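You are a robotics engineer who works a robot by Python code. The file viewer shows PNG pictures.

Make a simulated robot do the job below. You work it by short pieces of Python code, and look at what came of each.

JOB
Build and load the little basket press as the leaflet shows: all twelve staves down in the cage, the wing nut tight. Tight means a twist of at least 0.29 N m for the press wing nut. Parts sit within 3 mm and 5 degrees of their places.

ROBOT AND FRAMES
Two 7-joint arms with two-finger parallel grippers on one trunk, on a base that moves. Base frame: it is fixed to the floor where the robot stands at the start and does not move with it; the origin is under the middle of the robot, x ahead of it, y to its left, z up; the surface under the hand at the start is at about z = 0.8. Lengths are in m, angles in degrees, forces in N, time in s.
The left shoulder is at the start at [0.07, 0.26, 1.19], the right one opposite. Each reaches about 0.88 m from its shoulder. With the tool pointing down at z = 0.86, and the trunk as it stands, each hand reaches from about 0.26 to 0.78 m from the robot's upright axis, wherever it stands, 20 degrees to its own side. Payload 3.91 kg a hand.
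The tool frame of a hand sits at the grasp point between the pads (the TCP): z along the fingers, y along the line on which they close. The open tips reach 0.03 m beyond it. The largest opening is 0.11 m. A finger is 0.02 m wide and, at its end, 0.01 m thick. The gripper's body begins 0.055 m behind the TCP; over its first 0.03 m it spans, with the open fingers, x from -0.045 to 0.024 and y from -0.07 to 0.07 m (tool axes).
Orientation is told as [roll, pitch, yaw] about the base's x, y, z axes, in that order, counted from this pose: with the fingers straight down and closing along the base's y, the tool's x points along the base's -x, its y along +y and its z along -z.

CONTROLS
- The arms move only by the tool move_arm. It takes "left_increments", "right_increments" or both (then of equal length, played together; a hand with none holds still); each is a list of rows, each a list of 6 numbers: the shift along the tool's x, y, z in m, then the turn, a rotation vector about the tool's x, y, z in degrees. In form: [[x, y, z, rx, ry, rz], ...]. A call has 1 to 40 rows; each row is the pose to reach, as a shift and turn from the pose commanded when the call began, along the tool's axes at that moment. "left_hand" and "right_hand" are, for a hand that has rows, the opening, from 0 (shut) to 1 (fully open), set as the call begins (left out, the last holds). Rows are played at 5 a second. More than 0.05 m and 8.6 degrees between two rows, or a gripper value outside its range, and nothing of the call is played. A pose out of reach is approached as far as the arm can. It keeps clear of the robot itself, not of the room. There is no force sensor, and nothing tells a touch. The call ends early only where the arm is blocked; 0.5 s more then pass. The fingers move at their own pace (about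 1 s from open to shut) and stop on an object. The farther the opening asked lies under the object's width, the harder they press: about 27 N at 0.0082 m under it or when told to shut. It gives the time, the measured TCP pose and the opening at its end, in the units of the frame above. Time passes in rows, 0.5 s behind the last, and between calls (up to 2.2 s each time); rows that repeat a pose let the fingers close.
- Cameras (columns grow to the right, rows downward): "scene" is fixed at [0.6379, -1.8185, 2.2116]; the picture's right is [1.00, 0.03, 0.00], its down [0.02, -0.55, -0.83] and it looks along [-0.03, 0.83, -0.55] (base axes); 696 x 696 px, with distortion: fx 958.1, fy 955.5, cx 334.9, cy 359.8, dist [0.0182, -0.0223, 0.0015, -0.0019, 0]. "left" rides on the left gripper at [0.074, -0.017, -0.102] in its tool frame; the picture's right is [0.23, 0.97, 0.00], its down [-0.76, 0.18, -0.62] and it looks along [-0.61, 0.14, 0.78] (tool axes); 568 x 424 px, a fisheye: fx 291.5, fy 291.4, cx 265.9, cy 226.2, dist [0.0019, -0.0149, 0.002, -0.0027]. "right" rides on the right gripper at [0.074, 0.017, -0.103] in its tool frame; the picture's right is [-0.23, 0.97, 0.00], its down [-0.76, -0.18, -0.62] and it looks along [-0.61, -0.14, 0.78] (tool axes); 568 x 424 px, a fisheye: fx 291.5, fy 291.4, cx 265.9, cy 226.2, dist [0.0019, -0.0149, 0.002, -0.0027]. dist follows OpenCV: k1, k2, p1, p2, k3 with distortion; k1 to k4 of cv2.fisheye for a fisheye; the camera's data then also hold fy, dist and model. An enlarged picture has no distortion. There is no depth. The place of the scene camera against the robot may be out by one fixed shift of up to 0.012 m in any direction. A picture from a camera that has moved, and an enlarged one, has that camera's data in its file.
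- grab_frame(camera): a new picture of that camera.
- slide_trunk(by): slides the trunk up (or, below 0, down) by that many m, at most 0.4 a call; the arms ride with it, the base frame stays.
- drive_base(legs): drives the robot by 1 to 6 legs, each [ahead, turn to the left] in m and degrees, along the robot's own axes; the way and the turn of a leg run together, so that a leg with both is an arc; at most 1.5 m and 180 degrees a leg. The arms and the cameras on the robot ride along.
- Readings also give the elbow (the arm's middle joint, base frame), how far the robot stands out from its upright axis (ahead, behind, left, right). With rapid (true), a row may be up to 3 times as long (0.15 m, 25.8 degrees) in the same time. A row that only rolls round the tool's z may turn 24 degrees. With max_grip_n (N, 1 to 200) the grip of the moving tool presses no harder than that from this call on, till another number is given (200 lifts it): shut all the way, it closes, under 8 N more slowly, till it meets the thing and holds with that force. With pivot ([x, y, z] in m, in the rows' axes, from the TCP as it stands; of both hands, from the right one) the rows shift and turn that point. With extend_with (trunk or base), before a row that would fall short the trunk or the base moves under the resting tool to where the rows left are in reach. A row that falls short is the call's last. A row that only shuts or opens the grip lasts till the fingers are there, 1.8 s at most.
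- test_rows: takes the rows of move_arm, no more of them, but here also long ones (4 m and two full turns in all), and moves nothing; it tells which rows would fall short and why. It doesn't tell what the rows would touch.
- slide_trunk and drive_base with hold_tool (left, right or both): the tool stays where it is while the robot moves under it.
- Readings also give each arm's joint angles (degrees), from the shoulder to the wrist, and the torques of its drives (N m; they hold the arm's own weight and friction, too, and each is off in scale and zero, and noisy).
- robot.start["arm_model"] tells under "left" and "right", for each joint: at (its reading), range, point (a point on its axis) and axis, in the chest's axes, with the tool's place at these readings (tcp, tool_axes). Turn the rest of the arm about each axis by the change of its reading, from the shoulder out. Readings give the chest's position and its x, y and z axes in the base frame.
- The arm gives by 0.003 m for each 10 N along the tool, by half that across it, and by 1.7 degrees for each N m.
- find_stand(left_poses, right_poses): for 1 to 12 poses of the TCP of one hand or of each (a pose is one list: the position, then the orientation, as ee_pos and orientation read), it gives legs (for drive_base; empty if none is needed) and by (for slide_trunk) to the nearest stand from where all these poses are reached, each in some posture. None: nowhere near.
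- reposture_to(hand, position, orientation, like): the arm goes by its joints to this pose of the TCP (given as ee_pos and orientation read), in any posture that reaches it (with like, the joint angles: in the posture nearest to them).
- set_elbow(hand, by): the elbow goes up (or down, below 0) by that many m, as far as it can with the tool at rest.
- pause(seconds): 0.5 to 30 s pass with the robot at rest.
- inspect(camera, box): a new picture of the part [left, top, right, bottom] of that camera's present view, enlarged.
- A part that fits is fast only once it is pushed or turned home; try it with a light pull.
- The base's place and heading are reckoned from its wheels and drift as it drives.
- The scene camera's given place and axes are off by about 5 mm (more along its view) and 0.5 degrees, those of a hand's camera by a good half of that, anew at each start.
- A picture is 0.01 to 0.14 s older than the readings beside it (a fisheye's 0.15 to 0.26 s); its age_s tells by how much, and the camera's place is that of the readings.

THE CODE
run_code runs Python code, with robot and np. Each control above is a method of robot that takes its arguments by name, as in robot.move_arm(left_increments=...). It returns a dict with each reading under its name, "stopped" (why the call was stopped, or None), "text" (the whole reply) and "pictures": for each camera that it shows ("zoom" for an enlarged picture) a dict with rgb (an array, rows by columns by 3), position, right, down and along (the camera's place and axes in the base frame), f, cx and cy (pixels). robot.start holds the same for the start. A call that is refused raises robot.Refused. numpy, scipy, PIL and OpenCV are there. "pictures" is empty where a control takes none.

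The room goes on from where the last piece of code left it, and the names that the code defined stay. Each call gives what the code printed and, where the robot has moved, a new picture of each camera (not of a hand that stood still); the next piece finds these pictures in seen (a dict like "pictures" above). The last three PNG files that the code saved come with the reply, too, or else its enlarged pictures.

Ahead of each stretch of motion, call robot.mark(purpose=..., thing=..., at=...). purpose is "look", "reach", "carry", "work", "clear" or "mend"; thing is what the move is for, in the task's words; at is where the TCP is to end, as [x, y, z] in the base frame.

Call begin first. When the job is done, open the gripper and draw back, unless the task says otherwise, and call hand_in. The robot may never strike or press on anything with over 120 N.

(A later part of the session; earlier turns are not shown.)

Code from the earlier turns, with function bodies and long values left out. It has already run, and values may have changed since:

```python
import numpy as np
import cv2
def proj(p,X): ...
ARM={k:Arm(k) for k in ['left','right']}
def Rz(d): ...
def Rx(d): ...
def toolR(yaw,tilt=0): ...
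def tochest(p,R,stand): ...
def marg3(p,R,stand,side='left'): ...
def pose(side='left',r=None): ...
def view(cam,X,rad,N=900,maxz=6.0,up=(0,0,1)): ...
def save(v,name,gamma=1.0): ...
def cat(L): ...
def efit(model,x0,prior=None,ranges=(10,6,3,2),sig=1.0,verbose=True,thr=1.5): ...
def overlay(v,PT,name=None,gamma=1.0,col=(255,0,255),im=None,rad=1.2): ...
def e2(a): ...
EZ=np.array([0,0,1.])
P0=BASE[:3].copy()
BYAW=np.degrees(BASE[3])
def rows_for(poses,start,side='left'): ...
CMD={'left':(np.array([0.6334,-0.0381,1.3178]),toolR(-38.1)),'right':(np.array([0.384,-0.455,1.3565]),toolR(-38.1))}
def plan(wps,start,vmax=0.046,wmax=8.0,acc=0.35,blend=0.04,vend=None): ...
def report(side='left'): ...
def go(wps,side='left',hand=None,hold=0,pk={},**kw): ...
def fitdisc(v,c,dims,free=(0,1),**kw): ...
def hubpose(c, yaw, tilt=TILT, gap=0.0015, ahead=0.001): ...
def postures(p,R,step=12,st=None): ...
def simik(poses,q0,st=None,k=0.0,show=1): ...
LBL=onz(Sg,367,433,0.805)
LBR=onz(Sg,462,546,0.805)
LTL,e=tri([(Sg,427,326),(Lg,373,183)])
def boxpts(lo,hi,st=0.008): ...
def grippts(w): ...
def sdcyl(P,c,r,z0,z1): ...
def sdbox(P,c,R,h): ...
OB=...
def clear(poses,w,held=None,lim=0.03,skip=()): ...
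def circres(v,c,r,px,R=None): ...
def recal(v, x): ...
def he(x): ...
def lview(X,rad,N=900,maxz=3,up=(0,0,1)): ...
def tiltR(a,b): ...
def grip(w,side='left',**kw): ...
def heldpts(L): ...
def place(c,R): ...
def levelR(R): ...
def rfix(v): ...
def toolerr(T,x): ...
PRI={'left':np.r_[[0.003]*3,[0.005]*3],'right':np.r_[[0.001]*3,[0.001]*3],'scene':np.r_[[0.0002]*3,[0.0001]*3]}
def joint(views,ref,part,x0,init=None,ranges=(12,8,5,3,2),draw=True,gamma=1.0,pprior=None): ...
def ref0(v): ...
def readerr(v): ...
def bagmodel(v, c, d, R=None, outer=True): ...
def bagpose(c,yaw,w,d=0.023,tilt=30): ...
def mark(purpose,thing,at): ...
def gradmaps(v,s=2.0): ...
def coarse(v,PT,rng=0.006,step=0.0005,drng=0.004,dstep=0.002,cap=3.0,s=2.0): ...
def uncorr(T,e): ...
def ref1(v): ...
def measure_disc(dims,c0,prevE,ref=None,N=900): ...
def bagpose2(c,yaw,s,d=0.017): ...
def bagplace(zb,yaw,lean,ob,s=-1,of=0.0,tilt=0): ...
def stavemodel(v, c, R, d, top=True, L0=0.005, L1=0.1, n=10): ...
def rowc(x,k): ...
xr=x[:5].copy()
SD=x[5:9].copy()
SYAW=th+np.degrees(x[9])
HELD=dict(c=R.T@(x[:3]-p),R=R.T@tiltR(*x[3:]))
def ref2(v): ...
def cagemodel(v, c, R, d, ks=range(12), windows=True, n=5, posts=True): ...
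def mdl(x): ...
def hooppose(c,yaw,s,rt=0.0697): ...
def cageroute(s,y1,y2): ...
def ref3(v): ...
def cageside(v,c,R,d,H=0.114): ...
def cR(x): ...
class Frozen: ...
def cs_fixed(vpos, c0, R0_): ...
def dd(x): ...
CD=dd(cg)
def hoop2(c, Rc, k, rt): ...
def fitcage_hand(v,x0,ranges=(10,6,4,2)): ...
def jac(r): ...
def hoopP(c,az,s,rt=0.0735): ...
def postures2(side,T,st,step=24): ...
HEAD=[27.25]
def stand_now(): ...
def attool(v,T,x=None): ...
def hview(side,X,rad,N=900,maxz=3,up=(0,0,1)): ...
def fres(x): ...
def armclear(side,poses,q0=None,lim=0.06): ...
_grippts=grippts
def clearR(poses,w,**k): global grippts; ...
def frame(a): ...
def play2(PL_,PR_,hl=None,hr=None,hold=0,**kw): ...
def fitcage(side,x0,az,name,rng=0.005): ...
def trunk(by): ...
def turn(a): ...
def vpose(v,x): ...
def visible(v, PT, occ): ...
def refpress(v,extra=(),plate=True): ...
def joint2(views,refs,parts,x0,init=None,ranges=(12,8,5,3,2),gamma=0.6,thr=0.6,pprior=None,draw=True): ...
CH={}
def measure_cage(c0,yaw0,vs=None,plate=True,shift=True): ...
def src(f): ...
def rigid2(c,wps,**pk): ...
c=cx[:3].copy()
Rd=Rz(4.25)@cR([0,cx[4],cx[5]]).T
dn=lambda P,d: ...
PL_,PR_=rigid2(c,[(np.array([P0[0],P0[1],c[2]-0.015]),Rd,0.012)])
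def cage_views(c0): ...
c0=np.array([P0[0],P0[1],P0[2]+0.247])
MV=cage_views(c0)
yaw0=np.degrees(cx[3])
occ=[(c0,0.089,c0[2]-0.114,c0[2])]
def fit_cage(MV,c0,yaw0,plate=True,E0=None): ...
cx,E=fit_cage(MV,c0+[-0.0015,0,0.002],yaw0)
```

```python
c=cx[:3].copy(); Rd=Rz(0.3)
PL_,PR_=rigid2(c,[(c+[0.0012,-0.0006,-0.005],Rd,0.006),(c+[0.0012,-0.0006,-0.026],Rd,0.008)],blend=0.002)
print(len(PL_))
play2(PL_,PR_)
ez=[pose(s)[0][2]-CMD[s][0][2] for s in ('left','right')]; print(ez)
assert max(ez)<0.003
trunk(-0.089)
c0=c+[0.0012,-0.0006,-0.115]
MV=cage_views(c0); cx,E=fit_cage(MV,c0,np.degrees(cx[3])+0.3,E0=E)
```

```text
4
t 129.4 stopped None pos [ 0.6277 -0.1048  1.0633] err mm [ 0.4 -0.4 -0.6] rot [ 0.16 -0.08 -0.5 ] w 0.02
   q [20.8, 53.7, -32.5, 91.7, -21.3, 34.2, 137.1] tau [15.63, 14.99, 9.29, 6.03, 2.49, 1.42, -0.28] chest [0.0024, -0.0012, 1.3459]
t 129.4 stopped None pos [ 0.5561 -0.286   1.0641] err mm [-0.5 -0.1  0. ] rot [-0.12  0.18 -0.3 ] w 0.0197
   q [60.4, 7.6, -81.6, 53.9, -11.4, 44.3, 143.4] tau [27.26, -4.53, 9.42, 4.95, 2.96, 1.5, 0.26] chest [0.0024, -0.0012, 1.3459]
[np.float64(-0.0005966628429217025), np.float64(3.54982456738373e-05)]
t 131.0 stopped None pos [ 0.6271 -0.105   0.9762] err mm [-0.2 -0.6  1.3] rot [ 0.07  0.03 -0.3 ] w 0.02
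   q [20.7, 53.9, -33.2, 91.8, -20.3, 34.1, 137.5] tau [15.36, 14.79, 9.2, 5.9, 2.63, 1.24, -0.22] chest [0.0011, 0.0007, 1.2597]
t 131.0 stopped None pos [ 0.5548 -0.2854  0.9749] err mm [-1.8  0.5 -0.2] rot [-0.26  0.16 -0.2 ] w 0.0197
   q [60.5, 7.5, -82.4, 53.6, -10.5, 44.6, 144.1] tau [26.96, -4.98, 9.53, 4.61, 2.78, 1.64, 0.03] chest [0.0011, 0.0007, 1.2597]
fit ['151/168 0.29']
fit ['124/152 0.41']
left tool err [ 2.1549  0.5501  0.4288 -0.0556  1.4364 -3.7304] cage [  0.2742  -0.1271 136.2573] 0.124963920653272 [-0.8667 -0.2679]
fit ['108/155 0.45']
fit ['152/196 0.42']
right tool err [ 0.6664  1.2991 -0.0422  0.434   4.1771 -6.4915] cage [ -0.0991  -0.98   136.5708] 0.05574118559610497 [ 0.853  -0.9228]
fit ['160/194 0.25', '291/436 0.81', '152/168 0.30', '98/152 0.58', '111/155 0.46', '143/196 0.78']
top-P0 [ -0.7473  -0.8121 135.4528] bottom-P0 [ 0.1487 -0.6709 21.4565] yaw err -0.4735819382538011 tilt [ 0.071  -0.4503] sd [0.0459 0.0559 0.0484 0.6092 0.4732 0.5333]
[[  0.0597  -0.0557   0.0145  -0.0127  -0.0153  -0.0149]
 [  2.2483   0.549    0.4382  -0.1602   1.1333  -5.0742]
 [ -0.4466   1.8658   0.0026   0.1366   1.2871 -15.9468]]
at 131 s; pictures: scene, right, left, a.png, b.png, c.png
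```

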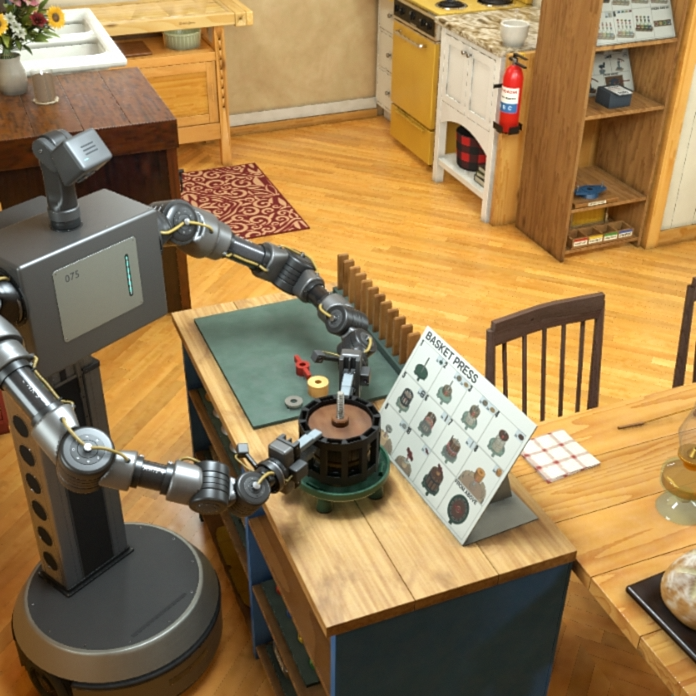

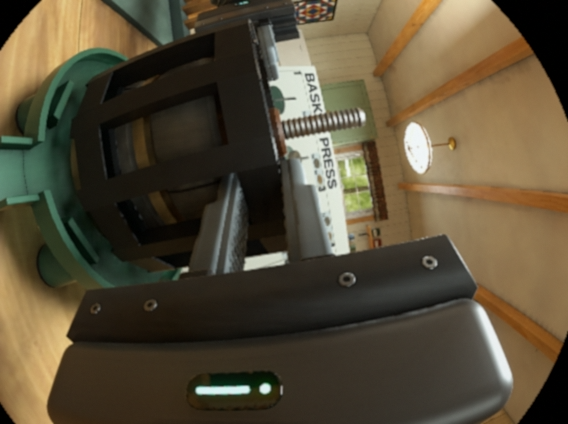

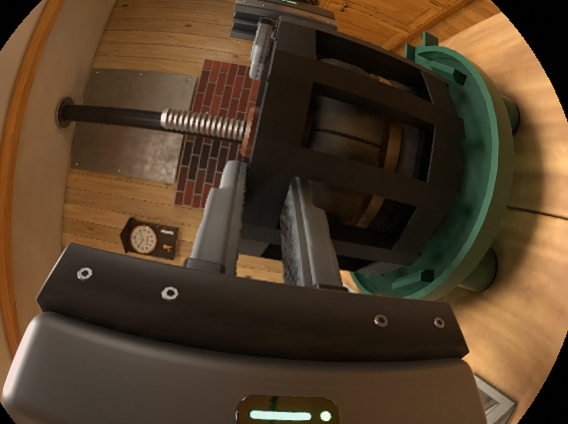

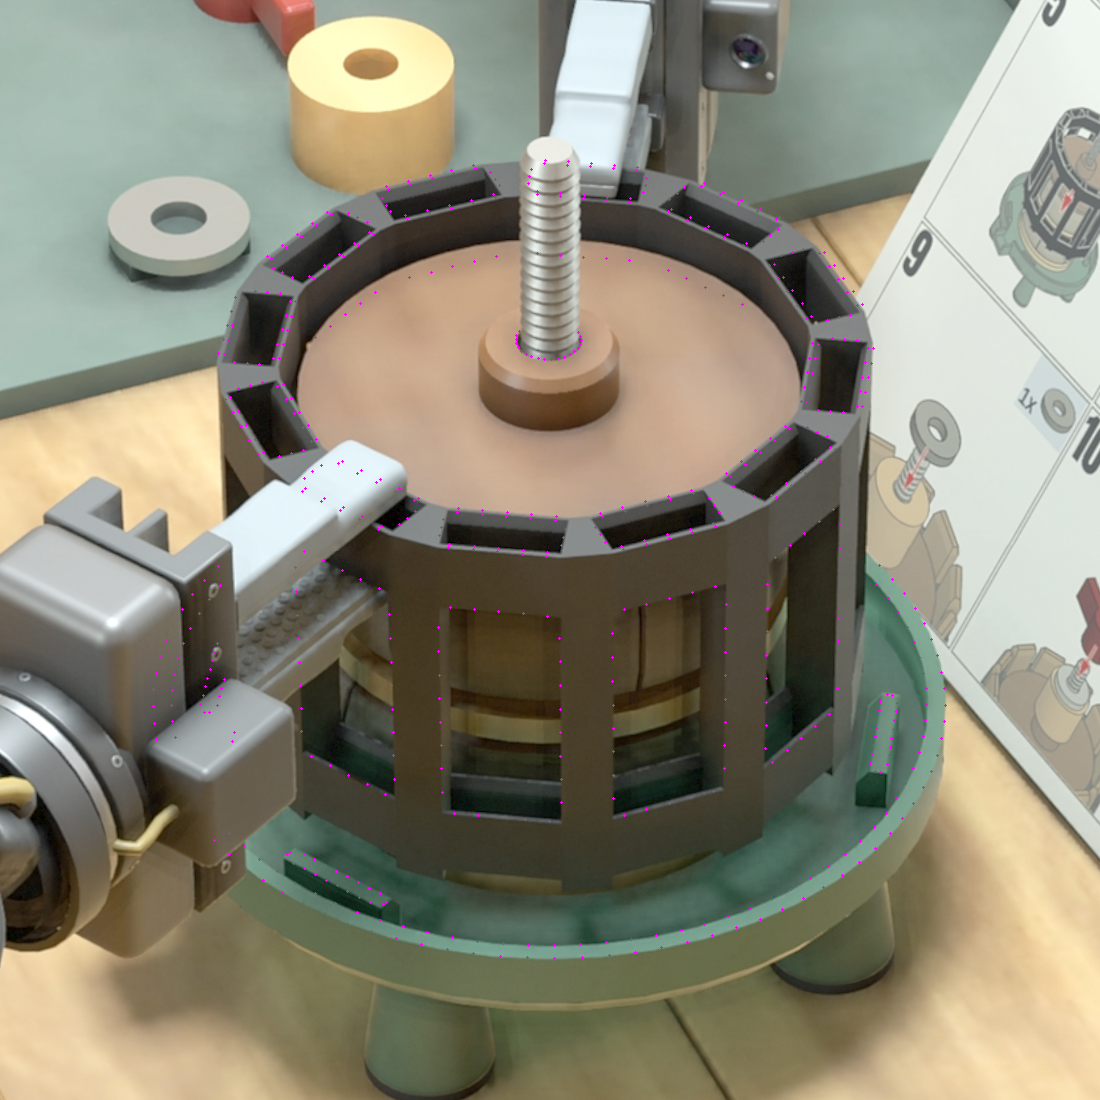

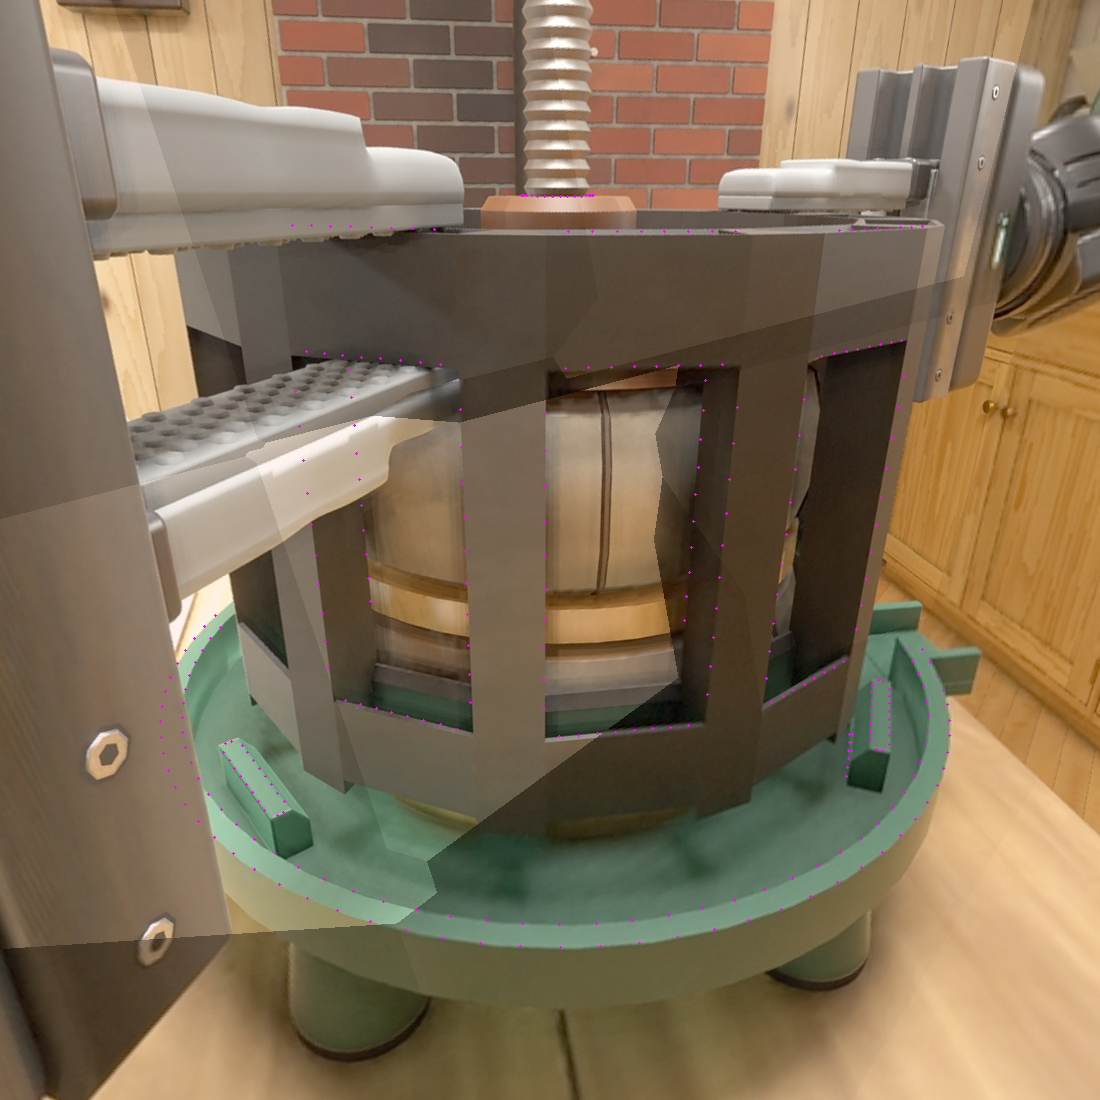

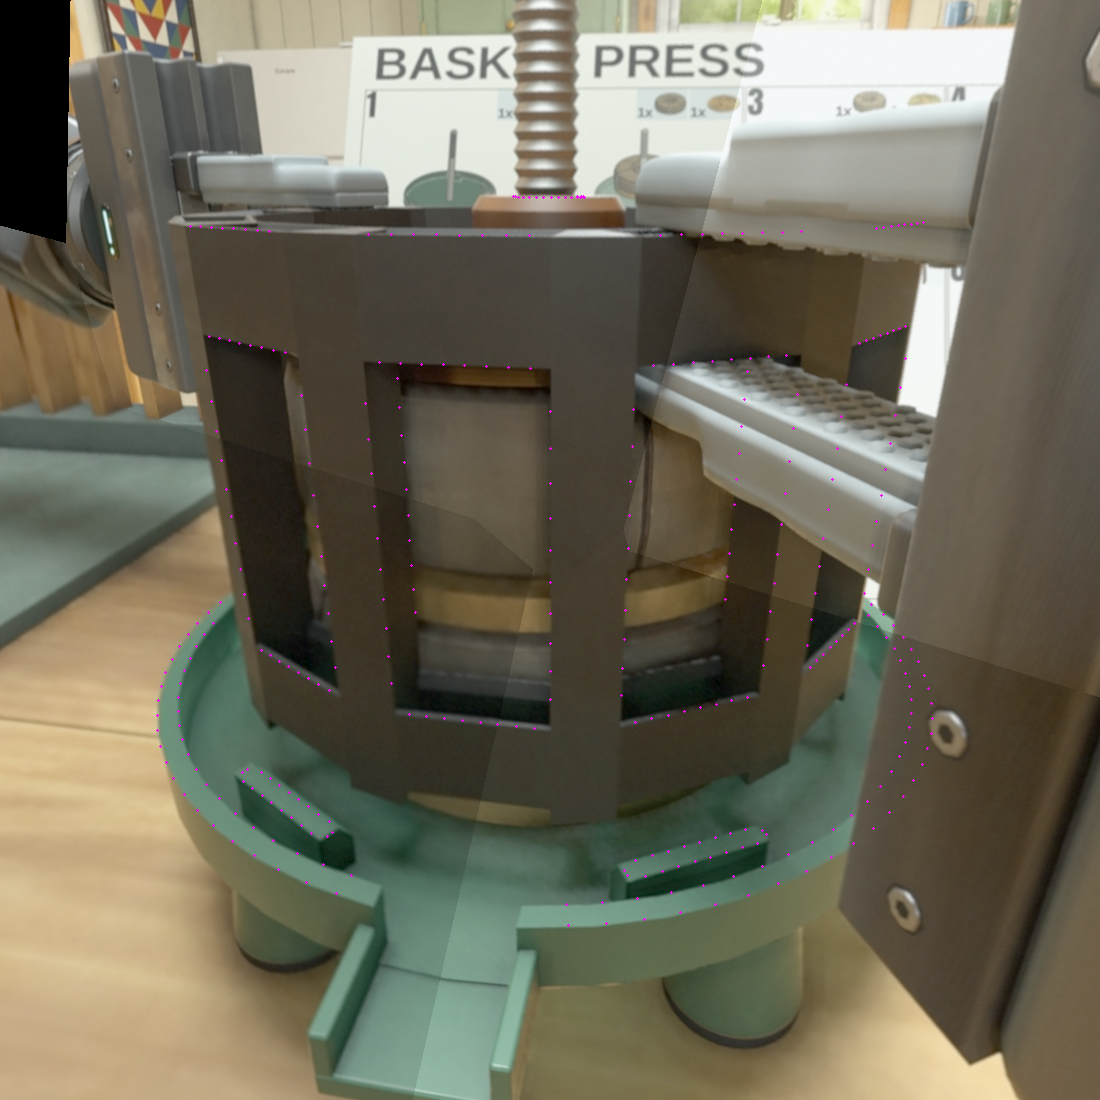

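```python
trunk(-0.0235)
c0=np.array([P0[0],P0[1],P0[2]+0.114])
MV=cage_views(c0); cx,E=fit_cage(MV,c0,BYAW,E0=E)
```

```text
t 132.0 stopped None pos [ 0.6267 -0.1037  0.9549] err mm [-0.6  0.7  3.5] rot [-0.13  0.06 -0.1 ] w 0.0201
   q [20.5, 53.9, -32.5, 92.2, -20.3, 33.9, 137.9] tau [12.24, 15.08, 6.48, 3.78, 1.24, 0.43, -0.41] chest [-0.0002, 0.0001, 1.2335]
t 132.0 stopped None pos [ 0.555  -0.2848  0.9555] err mm [-1.6  1.1  3.9] rot [ 0.12  0.   -0.1 ] w 0.0199
   q [60.5, 7.5, -81.6, 53.6, -11.2, 44.7, 143.8] tau [21.28, -2.5, 4.82, 3.0, 0.85, 0.82, -0.19] chest [-0.0002, 0.0001, 1.2335]
fit ['143/198 0.60']
fit ['136/152 0.43']
left tool err [  2.8784  -0.7389   2.2383   2.4164  10.1836 -13.4017] cage [ -0.1103  -1.353  114.0022] -0.6522909404701807 [-0.4276  0.3314]
fit ['100/207 1.08']
fit ['157/196 0.47']
right tool err [ 1.21   -2.6643 -1.107  37.0995 10.6193  2.5003] cage [ -0.1281  -4.7659 113.7278] 0.5367051942822911 [ 2.4392 -0.1185]
fit ['233/275 0.28', '192/436 0.81', '142/198 0.46', '122/152 0.43', '94/207 0.96', '96/196 1.01']
top-P0 [ -0.2838  -2.0115 113.5486] bottom-P0 [-0.9203 -0.3027 -0.4368] yaw err -0.1452206298020826 tilt [0.8589 0.3199] sd [0.0453 0.0524 0.0424 0.626  0.5582 0.5922]
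[[  0.0489  -0.0197   0.0123  -0.0139   0.007   -0.0189]
 [  1.6103   0.2098   2.9981  -0.1811   6.7309  -2.5308]
 [ -0.7598  -0.5169  -0.284   30.6583  14.5191 -24.2107]]
at 132 s; pictures: scene, right, left, a.png, b.png, c.png
```

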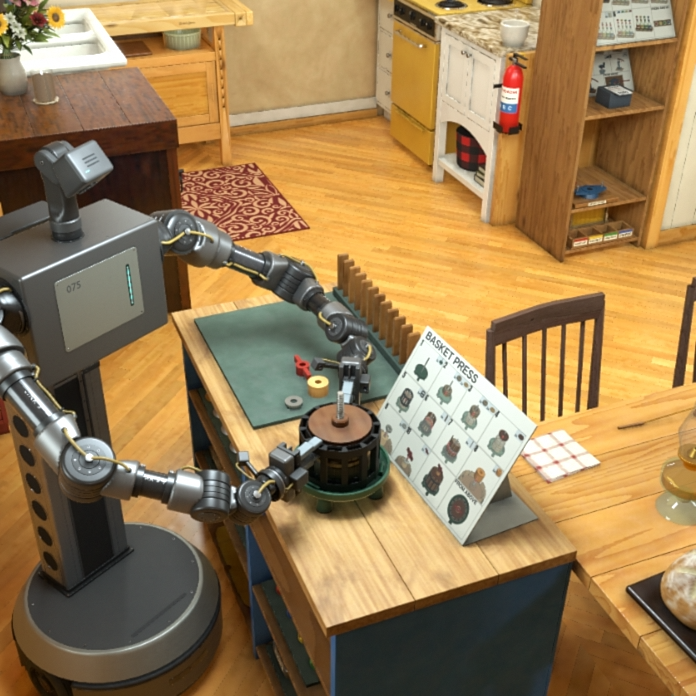

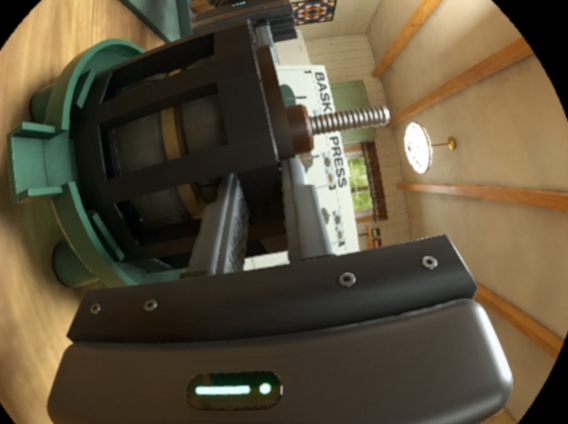

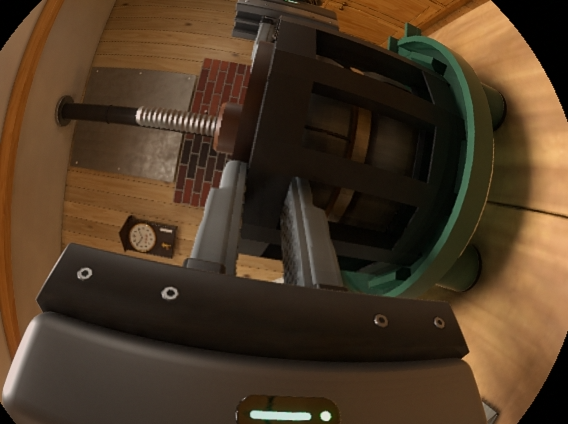

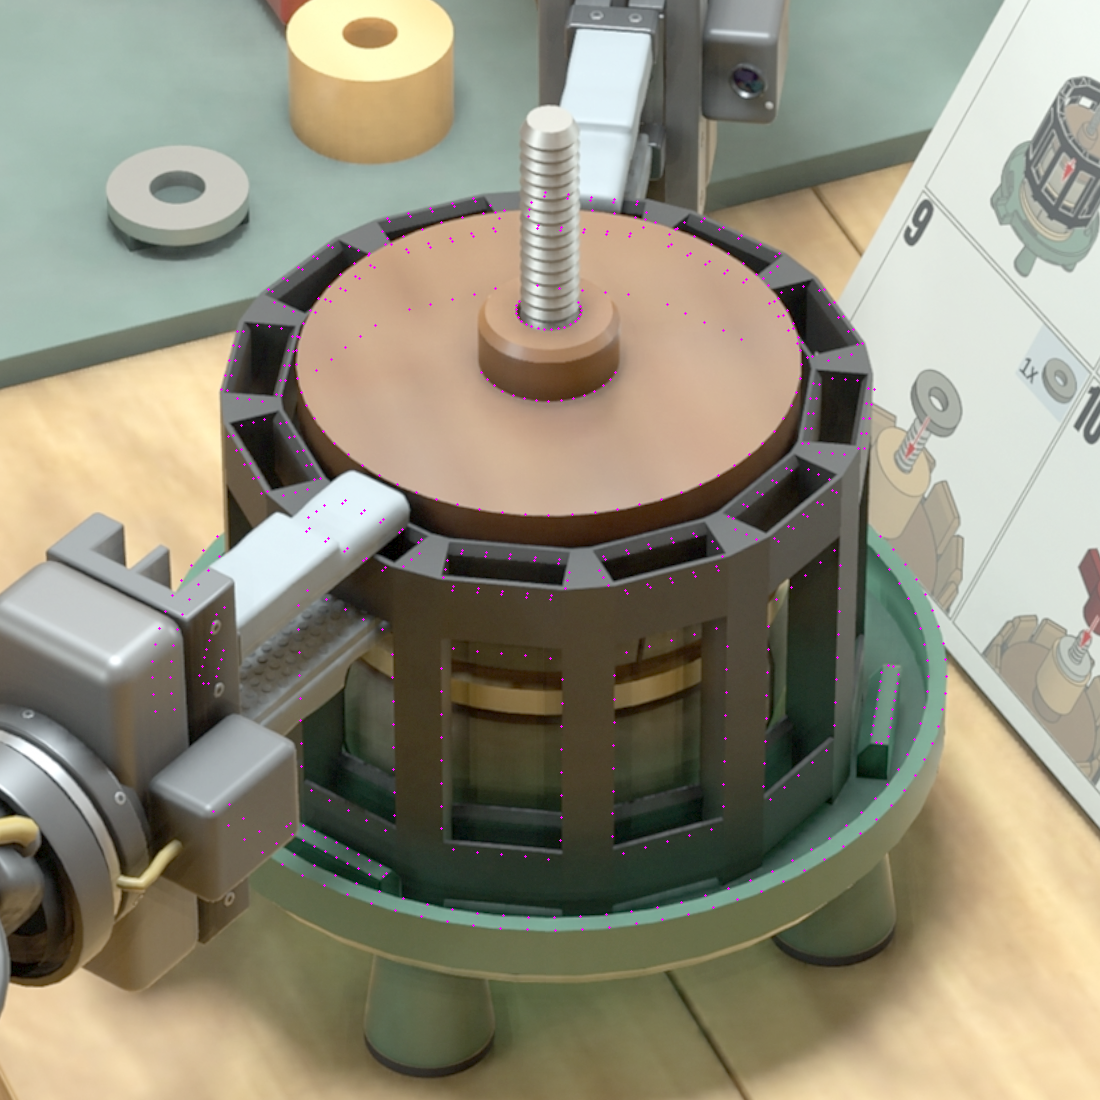

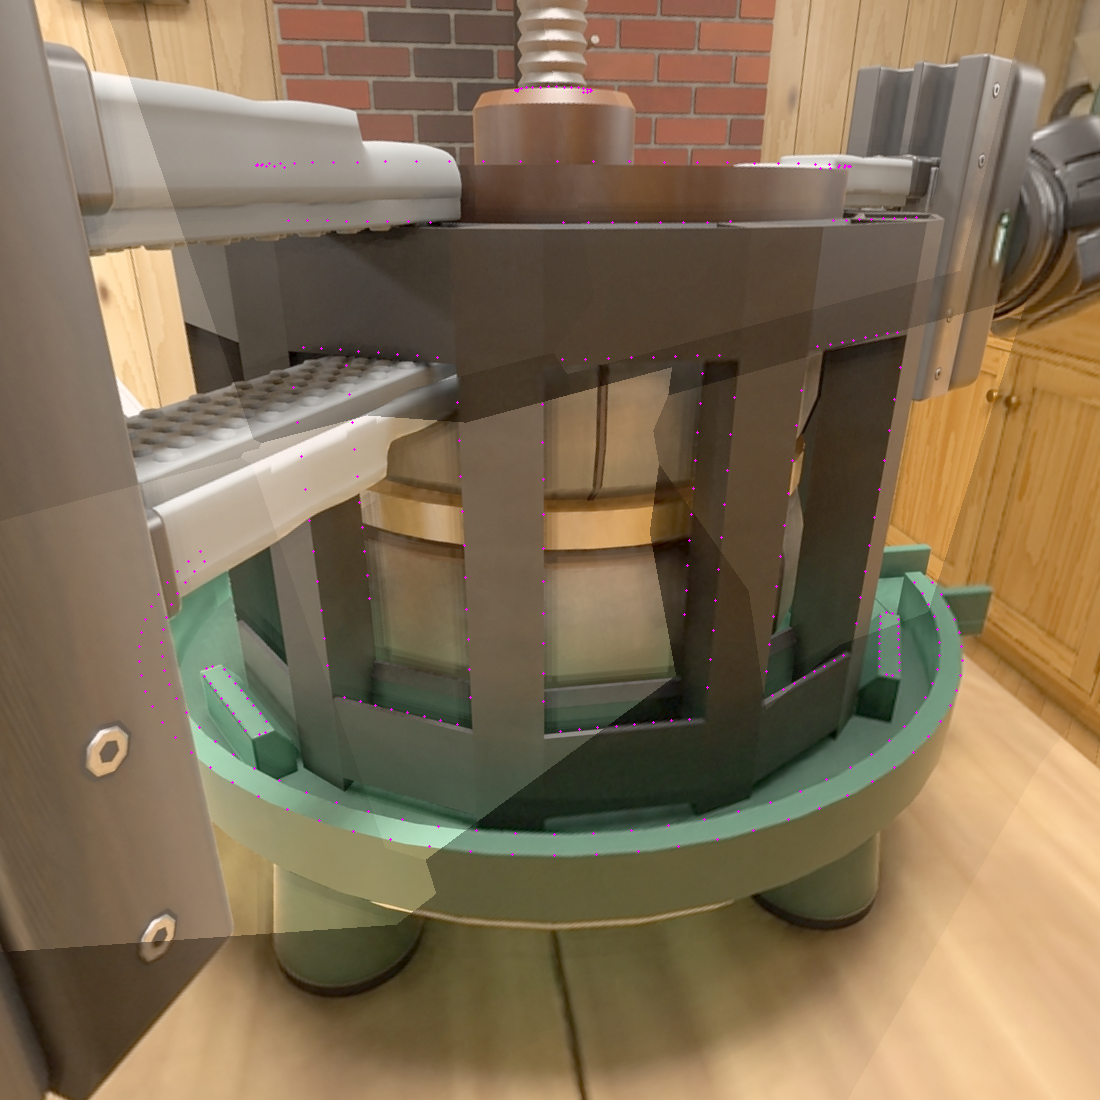

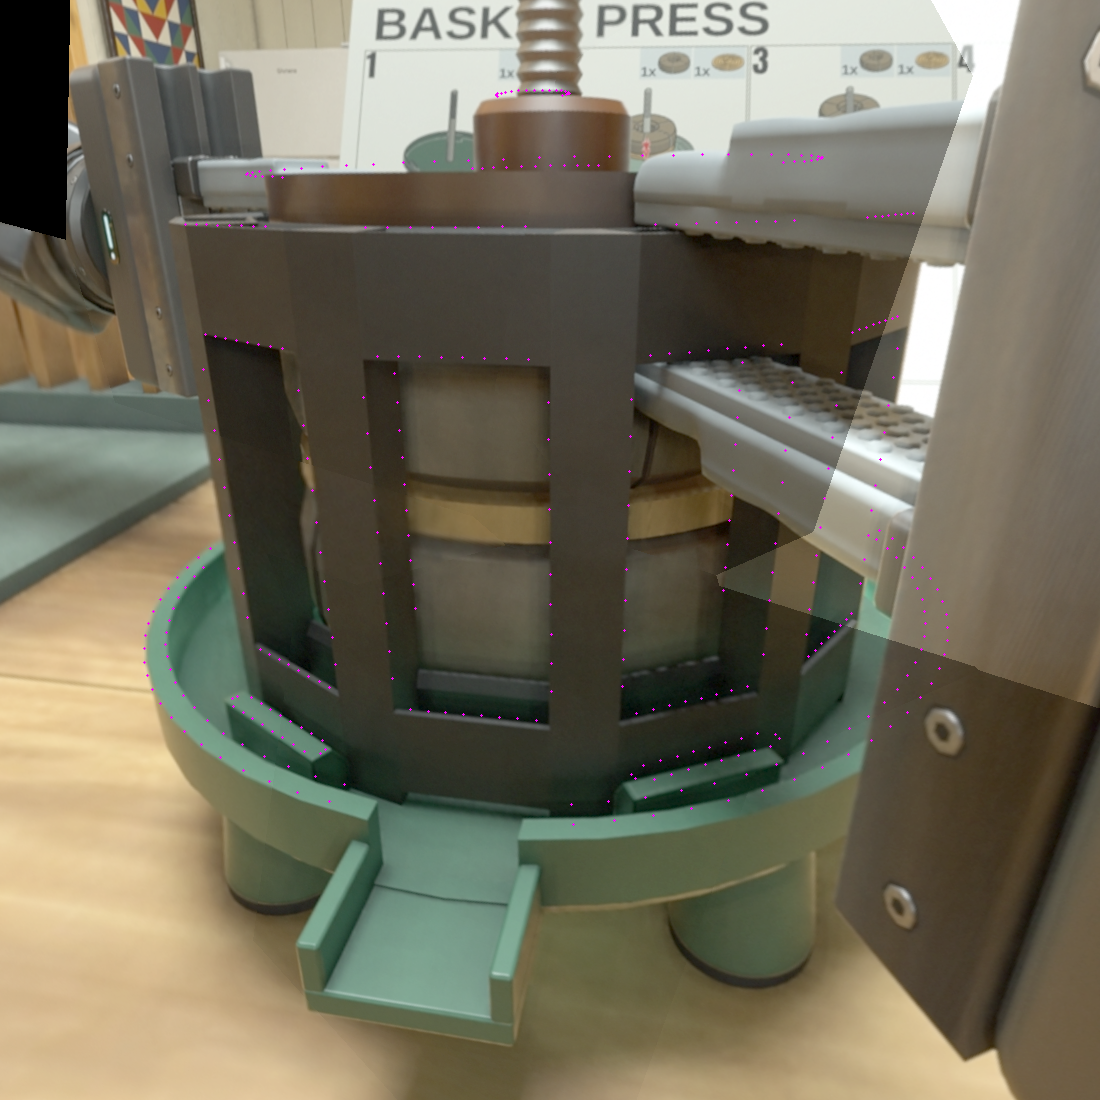

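```python
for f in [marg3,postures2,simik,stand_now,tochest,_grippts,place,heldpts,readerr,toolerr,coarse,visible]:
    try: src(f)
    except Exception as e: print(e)
print(xr,SYAW,SD,HELD if len(str(HELD))<600 else type(HELD))
lp=lambda a,b: LBL+(LBR-LBL)*a+(LTL-LBL)*b
v=view('scene',lp(0.5,0.45),0.09,N=1000); save(v,'a.png')
```

```text
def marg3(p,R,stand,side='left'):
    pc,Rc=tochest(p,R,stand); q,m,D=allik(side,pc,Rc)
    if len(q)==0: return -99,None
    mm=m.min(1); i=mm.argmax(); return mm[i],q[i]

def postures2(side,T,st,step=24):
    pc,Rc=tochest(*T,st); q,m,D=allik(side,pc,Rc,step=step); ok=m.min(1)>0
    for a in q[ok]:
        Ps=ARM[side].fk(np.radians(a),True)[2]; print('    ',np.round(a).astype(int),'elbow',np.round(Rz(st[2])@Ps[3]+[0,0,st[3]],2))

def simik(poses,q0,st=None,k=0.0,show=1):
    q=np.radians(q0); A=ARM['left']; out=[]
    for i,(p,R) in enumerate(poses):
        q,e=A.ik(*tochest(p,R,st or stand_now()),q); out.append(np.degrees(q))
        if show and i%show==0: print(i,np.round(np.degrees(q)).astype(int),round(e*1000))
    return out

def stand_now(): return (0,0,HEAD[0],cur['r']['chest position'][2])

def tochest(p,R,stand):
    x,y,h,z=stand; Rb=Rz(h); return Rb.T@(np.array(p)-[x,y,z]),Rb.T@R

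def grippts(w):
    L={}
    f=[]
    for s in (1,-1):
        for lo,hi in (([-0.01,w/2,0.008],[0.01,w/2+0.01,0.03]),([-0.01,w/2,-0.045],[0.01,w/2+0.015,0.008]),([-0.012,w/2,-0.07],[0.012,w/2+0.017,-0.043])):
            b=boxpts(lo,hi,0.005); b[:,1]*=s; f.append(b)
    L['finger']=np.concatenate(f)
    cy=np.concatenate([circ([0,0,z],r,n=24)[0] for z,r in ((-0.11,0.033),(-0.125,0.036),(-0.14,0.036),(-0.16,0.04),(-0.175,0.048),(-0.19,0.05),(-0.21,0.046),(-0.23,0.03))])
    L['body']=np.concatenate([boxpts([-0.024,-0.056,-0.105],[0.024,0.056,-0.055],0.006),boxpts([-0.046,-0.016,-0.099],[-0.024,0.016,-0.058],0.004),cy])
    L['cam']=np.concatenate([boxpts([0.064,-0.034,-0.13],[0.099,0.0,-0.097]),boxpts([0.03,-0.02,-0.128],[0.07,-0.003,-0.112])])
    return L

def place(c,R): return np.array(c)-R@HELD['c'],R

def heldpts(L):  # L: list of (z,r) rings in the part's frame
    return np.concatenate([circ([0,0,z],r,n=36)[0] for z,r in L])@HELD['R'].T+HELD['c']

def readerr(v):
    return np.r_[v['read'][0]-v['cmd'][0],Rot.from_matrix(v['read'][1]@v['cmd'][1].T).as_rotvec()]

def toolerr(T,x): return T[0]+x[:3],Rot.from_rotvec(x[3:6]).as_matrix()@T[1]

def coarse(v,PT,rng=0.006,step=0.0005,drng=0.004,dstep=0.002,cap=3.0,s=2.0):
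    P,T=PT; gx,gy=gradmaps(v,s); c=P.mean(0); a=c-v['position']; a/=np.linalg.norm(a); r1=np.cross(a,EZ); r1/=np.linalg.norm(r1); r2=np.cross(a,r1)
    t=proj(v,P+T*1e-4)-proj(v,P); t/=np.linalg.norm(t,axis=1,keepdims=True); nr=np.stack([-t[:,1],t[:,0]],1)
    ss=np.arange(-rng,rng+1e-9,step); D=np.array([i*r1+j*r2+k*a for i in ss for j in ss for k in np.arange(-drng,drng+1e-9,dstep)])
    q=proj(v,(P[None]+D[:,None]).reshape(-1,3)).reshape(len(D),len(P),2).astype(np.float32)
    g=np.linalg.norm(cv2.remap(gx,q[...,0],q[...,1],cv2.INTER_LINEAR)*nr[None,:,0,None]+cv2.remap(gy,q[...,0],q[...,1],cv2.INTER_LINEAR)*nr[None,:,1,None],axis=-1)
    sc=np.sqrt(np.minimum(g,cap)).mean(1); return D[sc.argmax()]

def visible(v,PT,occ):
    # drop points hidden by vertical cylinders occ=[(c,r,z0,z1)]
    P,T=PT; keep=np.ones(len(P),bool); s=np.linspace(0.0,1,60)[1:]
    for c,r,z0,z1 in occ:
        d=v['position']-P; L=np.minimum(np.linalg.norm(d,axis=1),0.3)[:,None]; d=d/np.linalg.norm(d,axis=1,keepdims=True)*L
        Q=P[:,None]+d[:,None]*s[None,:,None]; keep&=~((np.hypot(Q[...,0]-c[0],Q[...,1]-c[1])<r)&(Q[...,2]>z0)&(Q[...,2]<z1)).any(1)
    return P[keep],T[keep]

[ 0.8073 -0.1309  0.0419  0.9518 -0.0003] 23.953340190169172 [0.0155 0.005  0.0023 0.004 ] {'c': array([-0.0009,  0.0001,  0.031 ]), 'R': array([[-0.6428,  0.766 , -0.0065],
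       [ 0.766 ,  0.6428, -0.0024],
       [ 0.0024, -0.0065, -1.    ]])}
at 132 s; pictures: a.png
```

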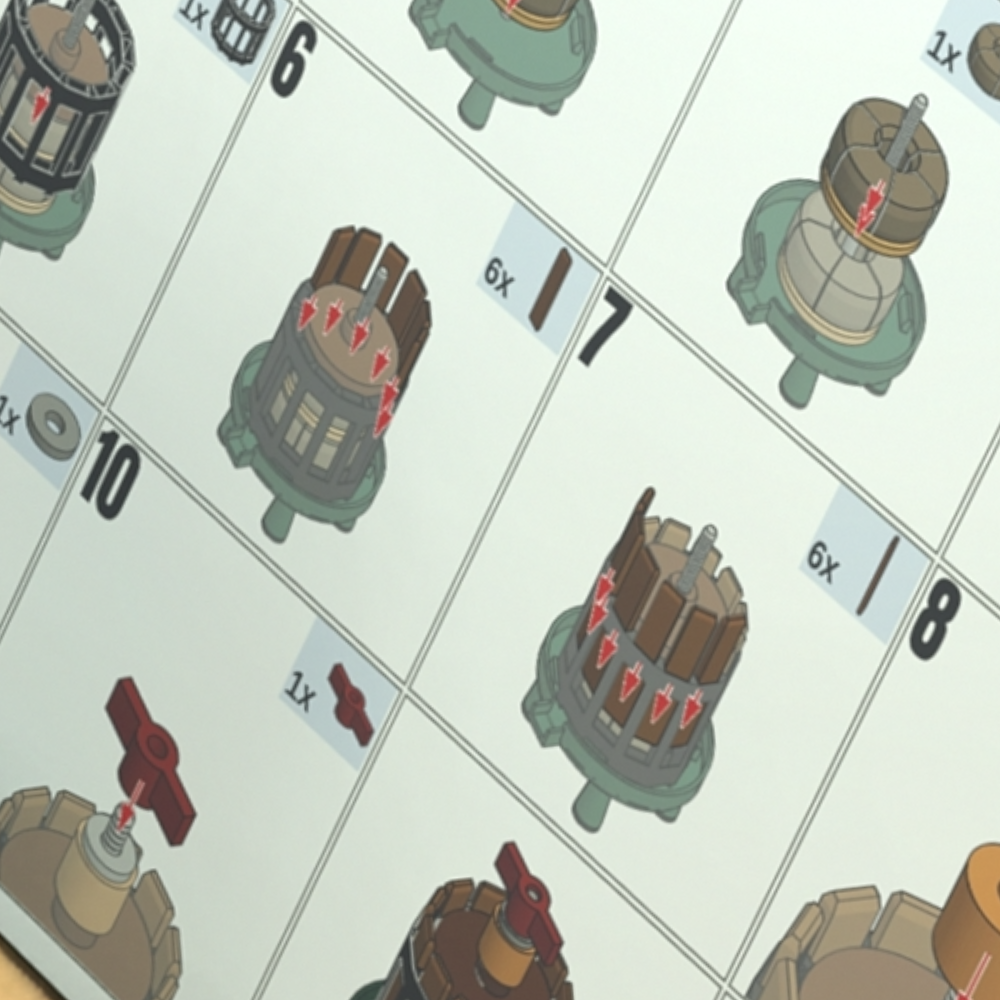

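```python
def flat(v,a0,a1,b0,b1,N=1200):
    W=np.linalg.norm(LBR-LBL)*(a1-a0); H=np.linalg.norm(LTL-LBL)*(b1-b0); M=int(N*H/W)
    A,B=np.meshgrid(np.linspace(a0,a1,N),np.linspace(b1,b0,M)); P=LBL+(LBR-LBL)*A.reshape(-1,1)+(LTL-LBL)*B.reshape(-1,1)
    q=proj(v,P).astype(np.float32); return cv2.remap(v['rgb'],q[:,0].reshape(M,N),q[:,1].reshape(M,N),cv2.INTER_CUBIC)
vv=[view('scene',lp(0.5,0.45),0.11,N=1300) for i in range(4)]
im=np.mean([flat(v,0.25,0.75,0.3,0.62,1400).astype(float) for v in vv],0).astype(np.uint8); save(im,'a.png',0.8)
```

```text
at 132 s; pictures: a.png
```

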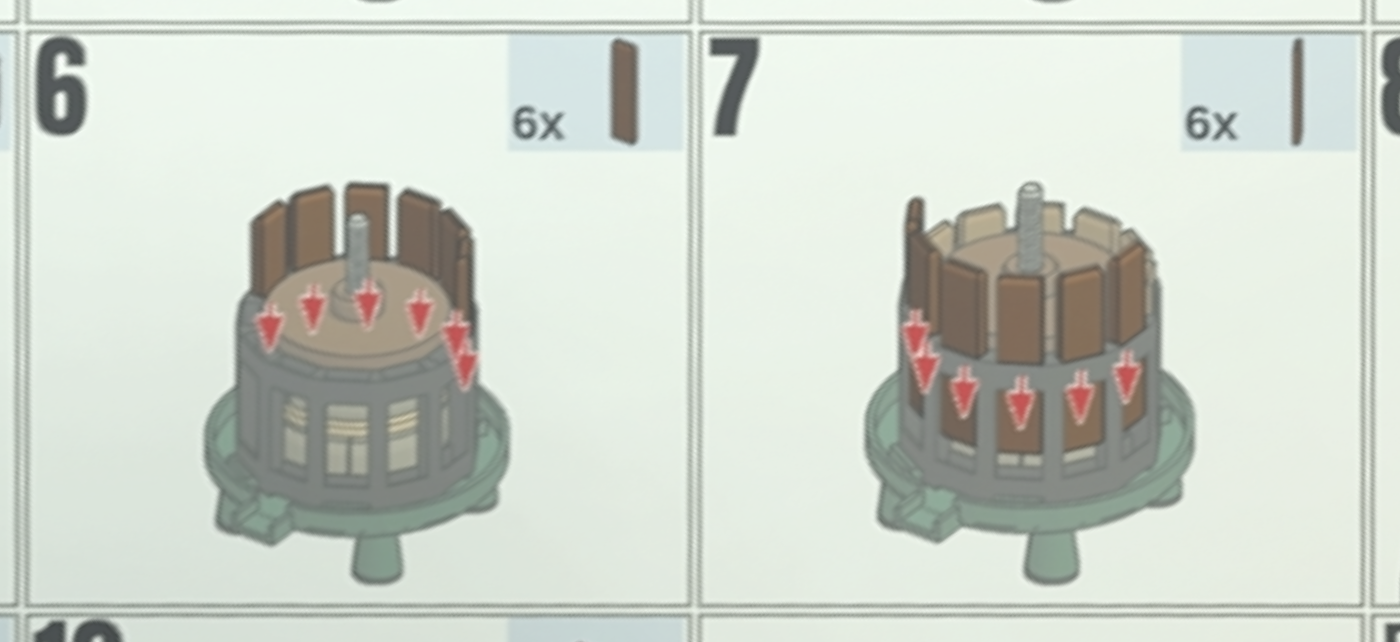

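```python
POCK=[BYAW+120+30*j for j in range(12)]
RP=0.0783
def pocket(j,z=0.114): return P0+e2(POCK[j])*RP+EZ*z
print({i:(ARM['left'].lo[i] if hasattr(ARM['left'],'lo') else None) for i in range(7)})
for cz in (1.235,1.31,1.39):
    st=(0,0,HEAD[0],cz); print('chest',cz)
    for k in (0,6,11):
        print(' rack',k,[[int(marg3(rowc(xr,k)*[1,1,0]+[0,0,z],toolR(y),st)[0]) for z in (0.969,1.14)] for y in (24,-156)])
    for j in range(12):
        y0=(POCK[j]-90+200)%180-200
        print(' pocket',j,round(POCK[j]%360),[(round(y),[int(marg3(pocket(j,z),toolR(y),st)[0]) for z in (0.157,0.295)]) for y in (y0,y0+180)])
```

```text
{0: None, 1: None, 2: None, 3: None, 4: None, 5: None, 6: None}
chest 1.235
 rack 0 [[23, 24], [23, 24]]
 rack 6 [[27, 21], [35, 29]]
 rack 11 [[38, 25], [38, 24]]
 pocket 0 323 [(-127, [13, -4]), (53, [13, -4])]
 pocket 1 353 [(-97, [14, 0]), (83, [15, 0])]
 pocket 2 23 [(-67, [17, 9]), (113, [17, 10])]
 pocket 3 53 [(-37, [18, 12]), (143, [18, 12])]
 pocket 4 83 [(-187, [19, 14]), (-7, [4, 5])]
 pocket 5 113 [(-157, [20, 16]), (23, [20, 16])]
 pocket 6 143 [(-127, [21, 19]), (53, [21, 19])]
 pocket 7 173 [(-97, [21, 20]), (83, [21, 20])]
 pocket 8 203 [(-67, [21, 19]), (113, [21, 19])]
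 pocket 9 233 [(-37, [15, 16]), (143, [20, 16])]
 pocket 10 263 [(-187, [18, 11]), (-7, [4, 6])]
 pocket 11 293 [(-157, [14, -1]), (23, [11, -1])]
chest 1.31
 rack 0 [[23, 25], [23, 25]]
 rack 6 [[29, 26], [38, 36]]
 rack 11 [[45, 30], [46, 30]]
 pocket 0 323 [(-127, [15, 8]), (53, [15, 8])]
 pocket 1 353 [(-97, [18, 11]), (83, [18, 11])]
 pocket 2 23 [(-67, [20, 14]), (113, [20, 14])]
 pocket 3 53 [(-37, [20, 15]), (143, [20, 15])]
 pocket 4 83 [(-187, [21, 17]), (-7, [4, 4])]
 pocket 5 113 [(-157, [21, 19]), (23, [21, 19])]
 pocket 6 143 [(-127, [22, 20]), (53, [22, 20])]
 pocket 7 173 [(-97, [23, 21]), (83, [23, 21])]
 pocket 8 203 [(-67, [23, 21]), (113, [23, 21])]
 pocket 9 233 [(-37, [18, 15]), (143, [21, 19])]
 pocket 10 263 [(-187, [20, 15]), (-7, [6, 4])]
 pocket 11 293 [(-157, [17, 11]), (23, [11, 9])]
chest 1.39
 rack 0 [[21, 24], [26, 24]]
 rack 6 [[30, 27], [30, 34]]
 rack 11 [[35, 36], [48, 36]]
 pocket 0 323 [(-127, [24, 14]), (53, [24, 14])]
 pocket 1 353 [(-97, [21, 15]), (83, [20, 15])]
 pocket 2 23 [(-67, [21, 18]), (113, [21, 18])]
 pocket 3 53 [(-37, [24, 18]), (143, [24, 18])]
 pocket 4 83 [(-187, [24, 20]), (-7, [6, 4])]
 pocket 5 113 [(-157, [24, 20]), (23, [24, 20])]
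 pocket 6 143 [(-127, [24, 21]), (53, [24, 21])]
 pocket 7 173 [(-97, [24, 22]), (83, [24, 22])]
 pocket 8 203 [(-67, [24, 21]), (113, [24, 21])]
 pocket 9 233 [(-37, [21, 16]), (143, [23, 21])]
 pocket 10 263 [(-187, [21, 18]), (-7, [13, 4])]
 pocket 11 293 [(-157, [21, 15]), (23, [21, 12])]
at 132 s; pictures: none, as the robot has not moved
```

```python
OB['cage']=lambda P:sdcyl(P,P0,0.0895,0.8,P0[2]+0.114)
def back(s,d,up=0.0): p,R=CMD[s]; z=R[:,2]*[1,1,0]; z/=np.linalg.norm(z); return p-z*d+EZ*up,R
PL_=plan([back('left',0.045,0.002)],CMD['left'],vmax=0.015)
PR_=plan([back('right',0.03,0.002)+(0.015,),back('right',0.2,0.002)],CMD['right'],vmax=0.04,blend=0.01)
print(len(PL_),len(PR_)); n=max(len(PL_),len(PR_)); PL_=PL_+[PL_[-1]]*(n-len(PL_))
print(robot.test_rows(left_increments=rows_for(PL_,CMD['left']),right_increments=rows_for(PR_,CMD['right']))['text'])
clear(PL_,0.042,lim=0.06,skip=('cage','stack')); clearR(PR_,0.042,lim=0.06,skip=('cage','stack')); armclear('left',PL_,lim=0.1); armclear('right',PR_,lim=0.1)
up=[(PL_[-1][0]+EZ*z,PL_[-1][1]) for z in np.linspace(0,0.16,6)]; clear(up,0.042,lim=0.06)
```

```text
4 9
every row is in reach
clear: {'finger-tray': (np.float64(49.7), 0), 'body-leaflet': (np.float64(50.2), 1)} of 9
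clear: {'finger-tray': (np.float64(50.2), 0)} of 9
arm: {'wrist-table': (82, 0), 'wrist-leaflet': (65, 0), 'wrist-staves': (78, 3), 'wrist-block': (71, 2), 'wrist-nut': (99, 3), 'fore-staves': (99, 3)} [ 16.  58. -30.  92. -19.  39. 139.] elbow [0.471 0.363 1.038]
arm: {} [ 61.  29. -82.  62. -14.  58. 143.] elbow [ 0.042 -0.559  1.068]
clear: {'finger-tray': (np.float64(56.5), 0), 'finger-stack': (np.float64(47.4), 0), 'finger-cage': (np.float64(24.9), 0), 'body-leaflet': (np.float64(50.6), 0)} of 6
at 132 s; pictures: scene
```

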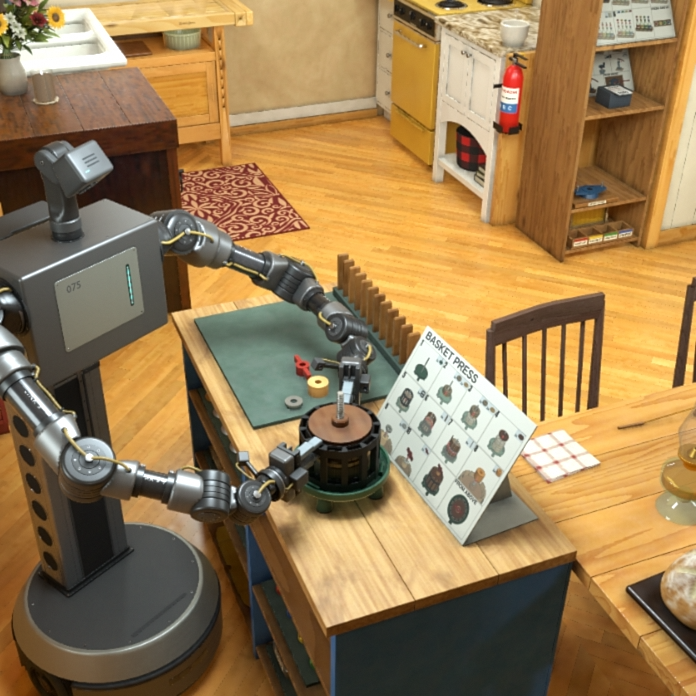

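```python
mark('clear','cage',PL_[-1][0]+EZ*0.155)
r=play2([CMD['left']],[CMD['right']],hl=0.36,hr=0.36)
assert r['left_width']>0.034 and r['right_width']>0.034
play2(PL_,PR_)
trunk(0.155)
```

```text
t 133.7 stopped None pos [ 0.6277 -0.1039  0.9511] err mm [ 0.4  0.5 -0.3] rot [ 0.19  0.22 -0.1 ] w 0.0399
   q [20.7, 53.8, -32.8, 91.8, -20.7, 33.8, 137.6] tau [13.56, 14.96, 7.72, 4.73, 1.69, 0.82, -0.05] chest [-0.0001, 0.0001, 1.2334]
t 133.7 stopped None pos [ 0.5557 -0.2851  0.9505] err mm [-0.9  0.8 -1.1] rot [-0.12  0.18 -0.1 ] w 0.0398
   q [60.4, 7.1, -81.9, 52.7, -11.3, 45.0, 143.4] tau [24.37, -1.92, 6.8, 3.01, 1.42, 0.31, 0.14] chest [-0.0001, 0.0001, 1.2334]
t 136.0 stopped None pos [ 0.6339 -0.0596  0.9522] err mm [ 1.6  0.  -1.2] rot [ 0.19  0.22 -0.1 ] w 0.0399
   q [15.7, 58.3, -29.6, 92.0, -19.2, 38.9, 138.5] tau [11.76, 17.26, 7.88, 4.67, 1.7, 0.72, -0.01] chest [-0.0003, -0.0, 1.2334]
t 136.0 stopped None pos [ 0.4364 -0.4461  0.9527] err mm [-1.5  0.8 -0.9] rot [-0.18  0.1  -0.1 ] w 0.0398
   q [59.7, 29.2, -78.6, 61.9, -18.3, 57.5, 139.8] tau [23.85, 2.24, 6.37, 2.45, 1.13, 0.6, -0.08] chest [-0.0003, -0.0, 1.2334]
t 138.5 stopped None pos [ 0.6333 -0.0593  1.1075] err mm [ 1.   0.3 -0.9] rot [ 0.19  0.22 -0.1 ] w 0.0399
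   q [15.7, 58.4, -29.6, 92.0, -19.1, 38.9, 138.6] tau [11.68, 17.86, 8.2, 4.9, 1.62, 0.68, 0.01] chest [0.0006, -0.0014, 1.3884]
t 138.5 stopped None pos [ 0.4362 -0.4455  1.107 ] err mm [-1.7  1.4 -1.6] rot [-0.18  0.1  -0.1 ] w 0.0398
   q [60.0, 29.3, -79.6, 62.2, -16.7, 57.5, 141.0] tau [23.28, 2.09, 8.04, 2.75, 1.08, 0.44, 0.07] chest [0.0006, -0.0014, 1.3884]
at 138 s; pictures: scene, right, left
```

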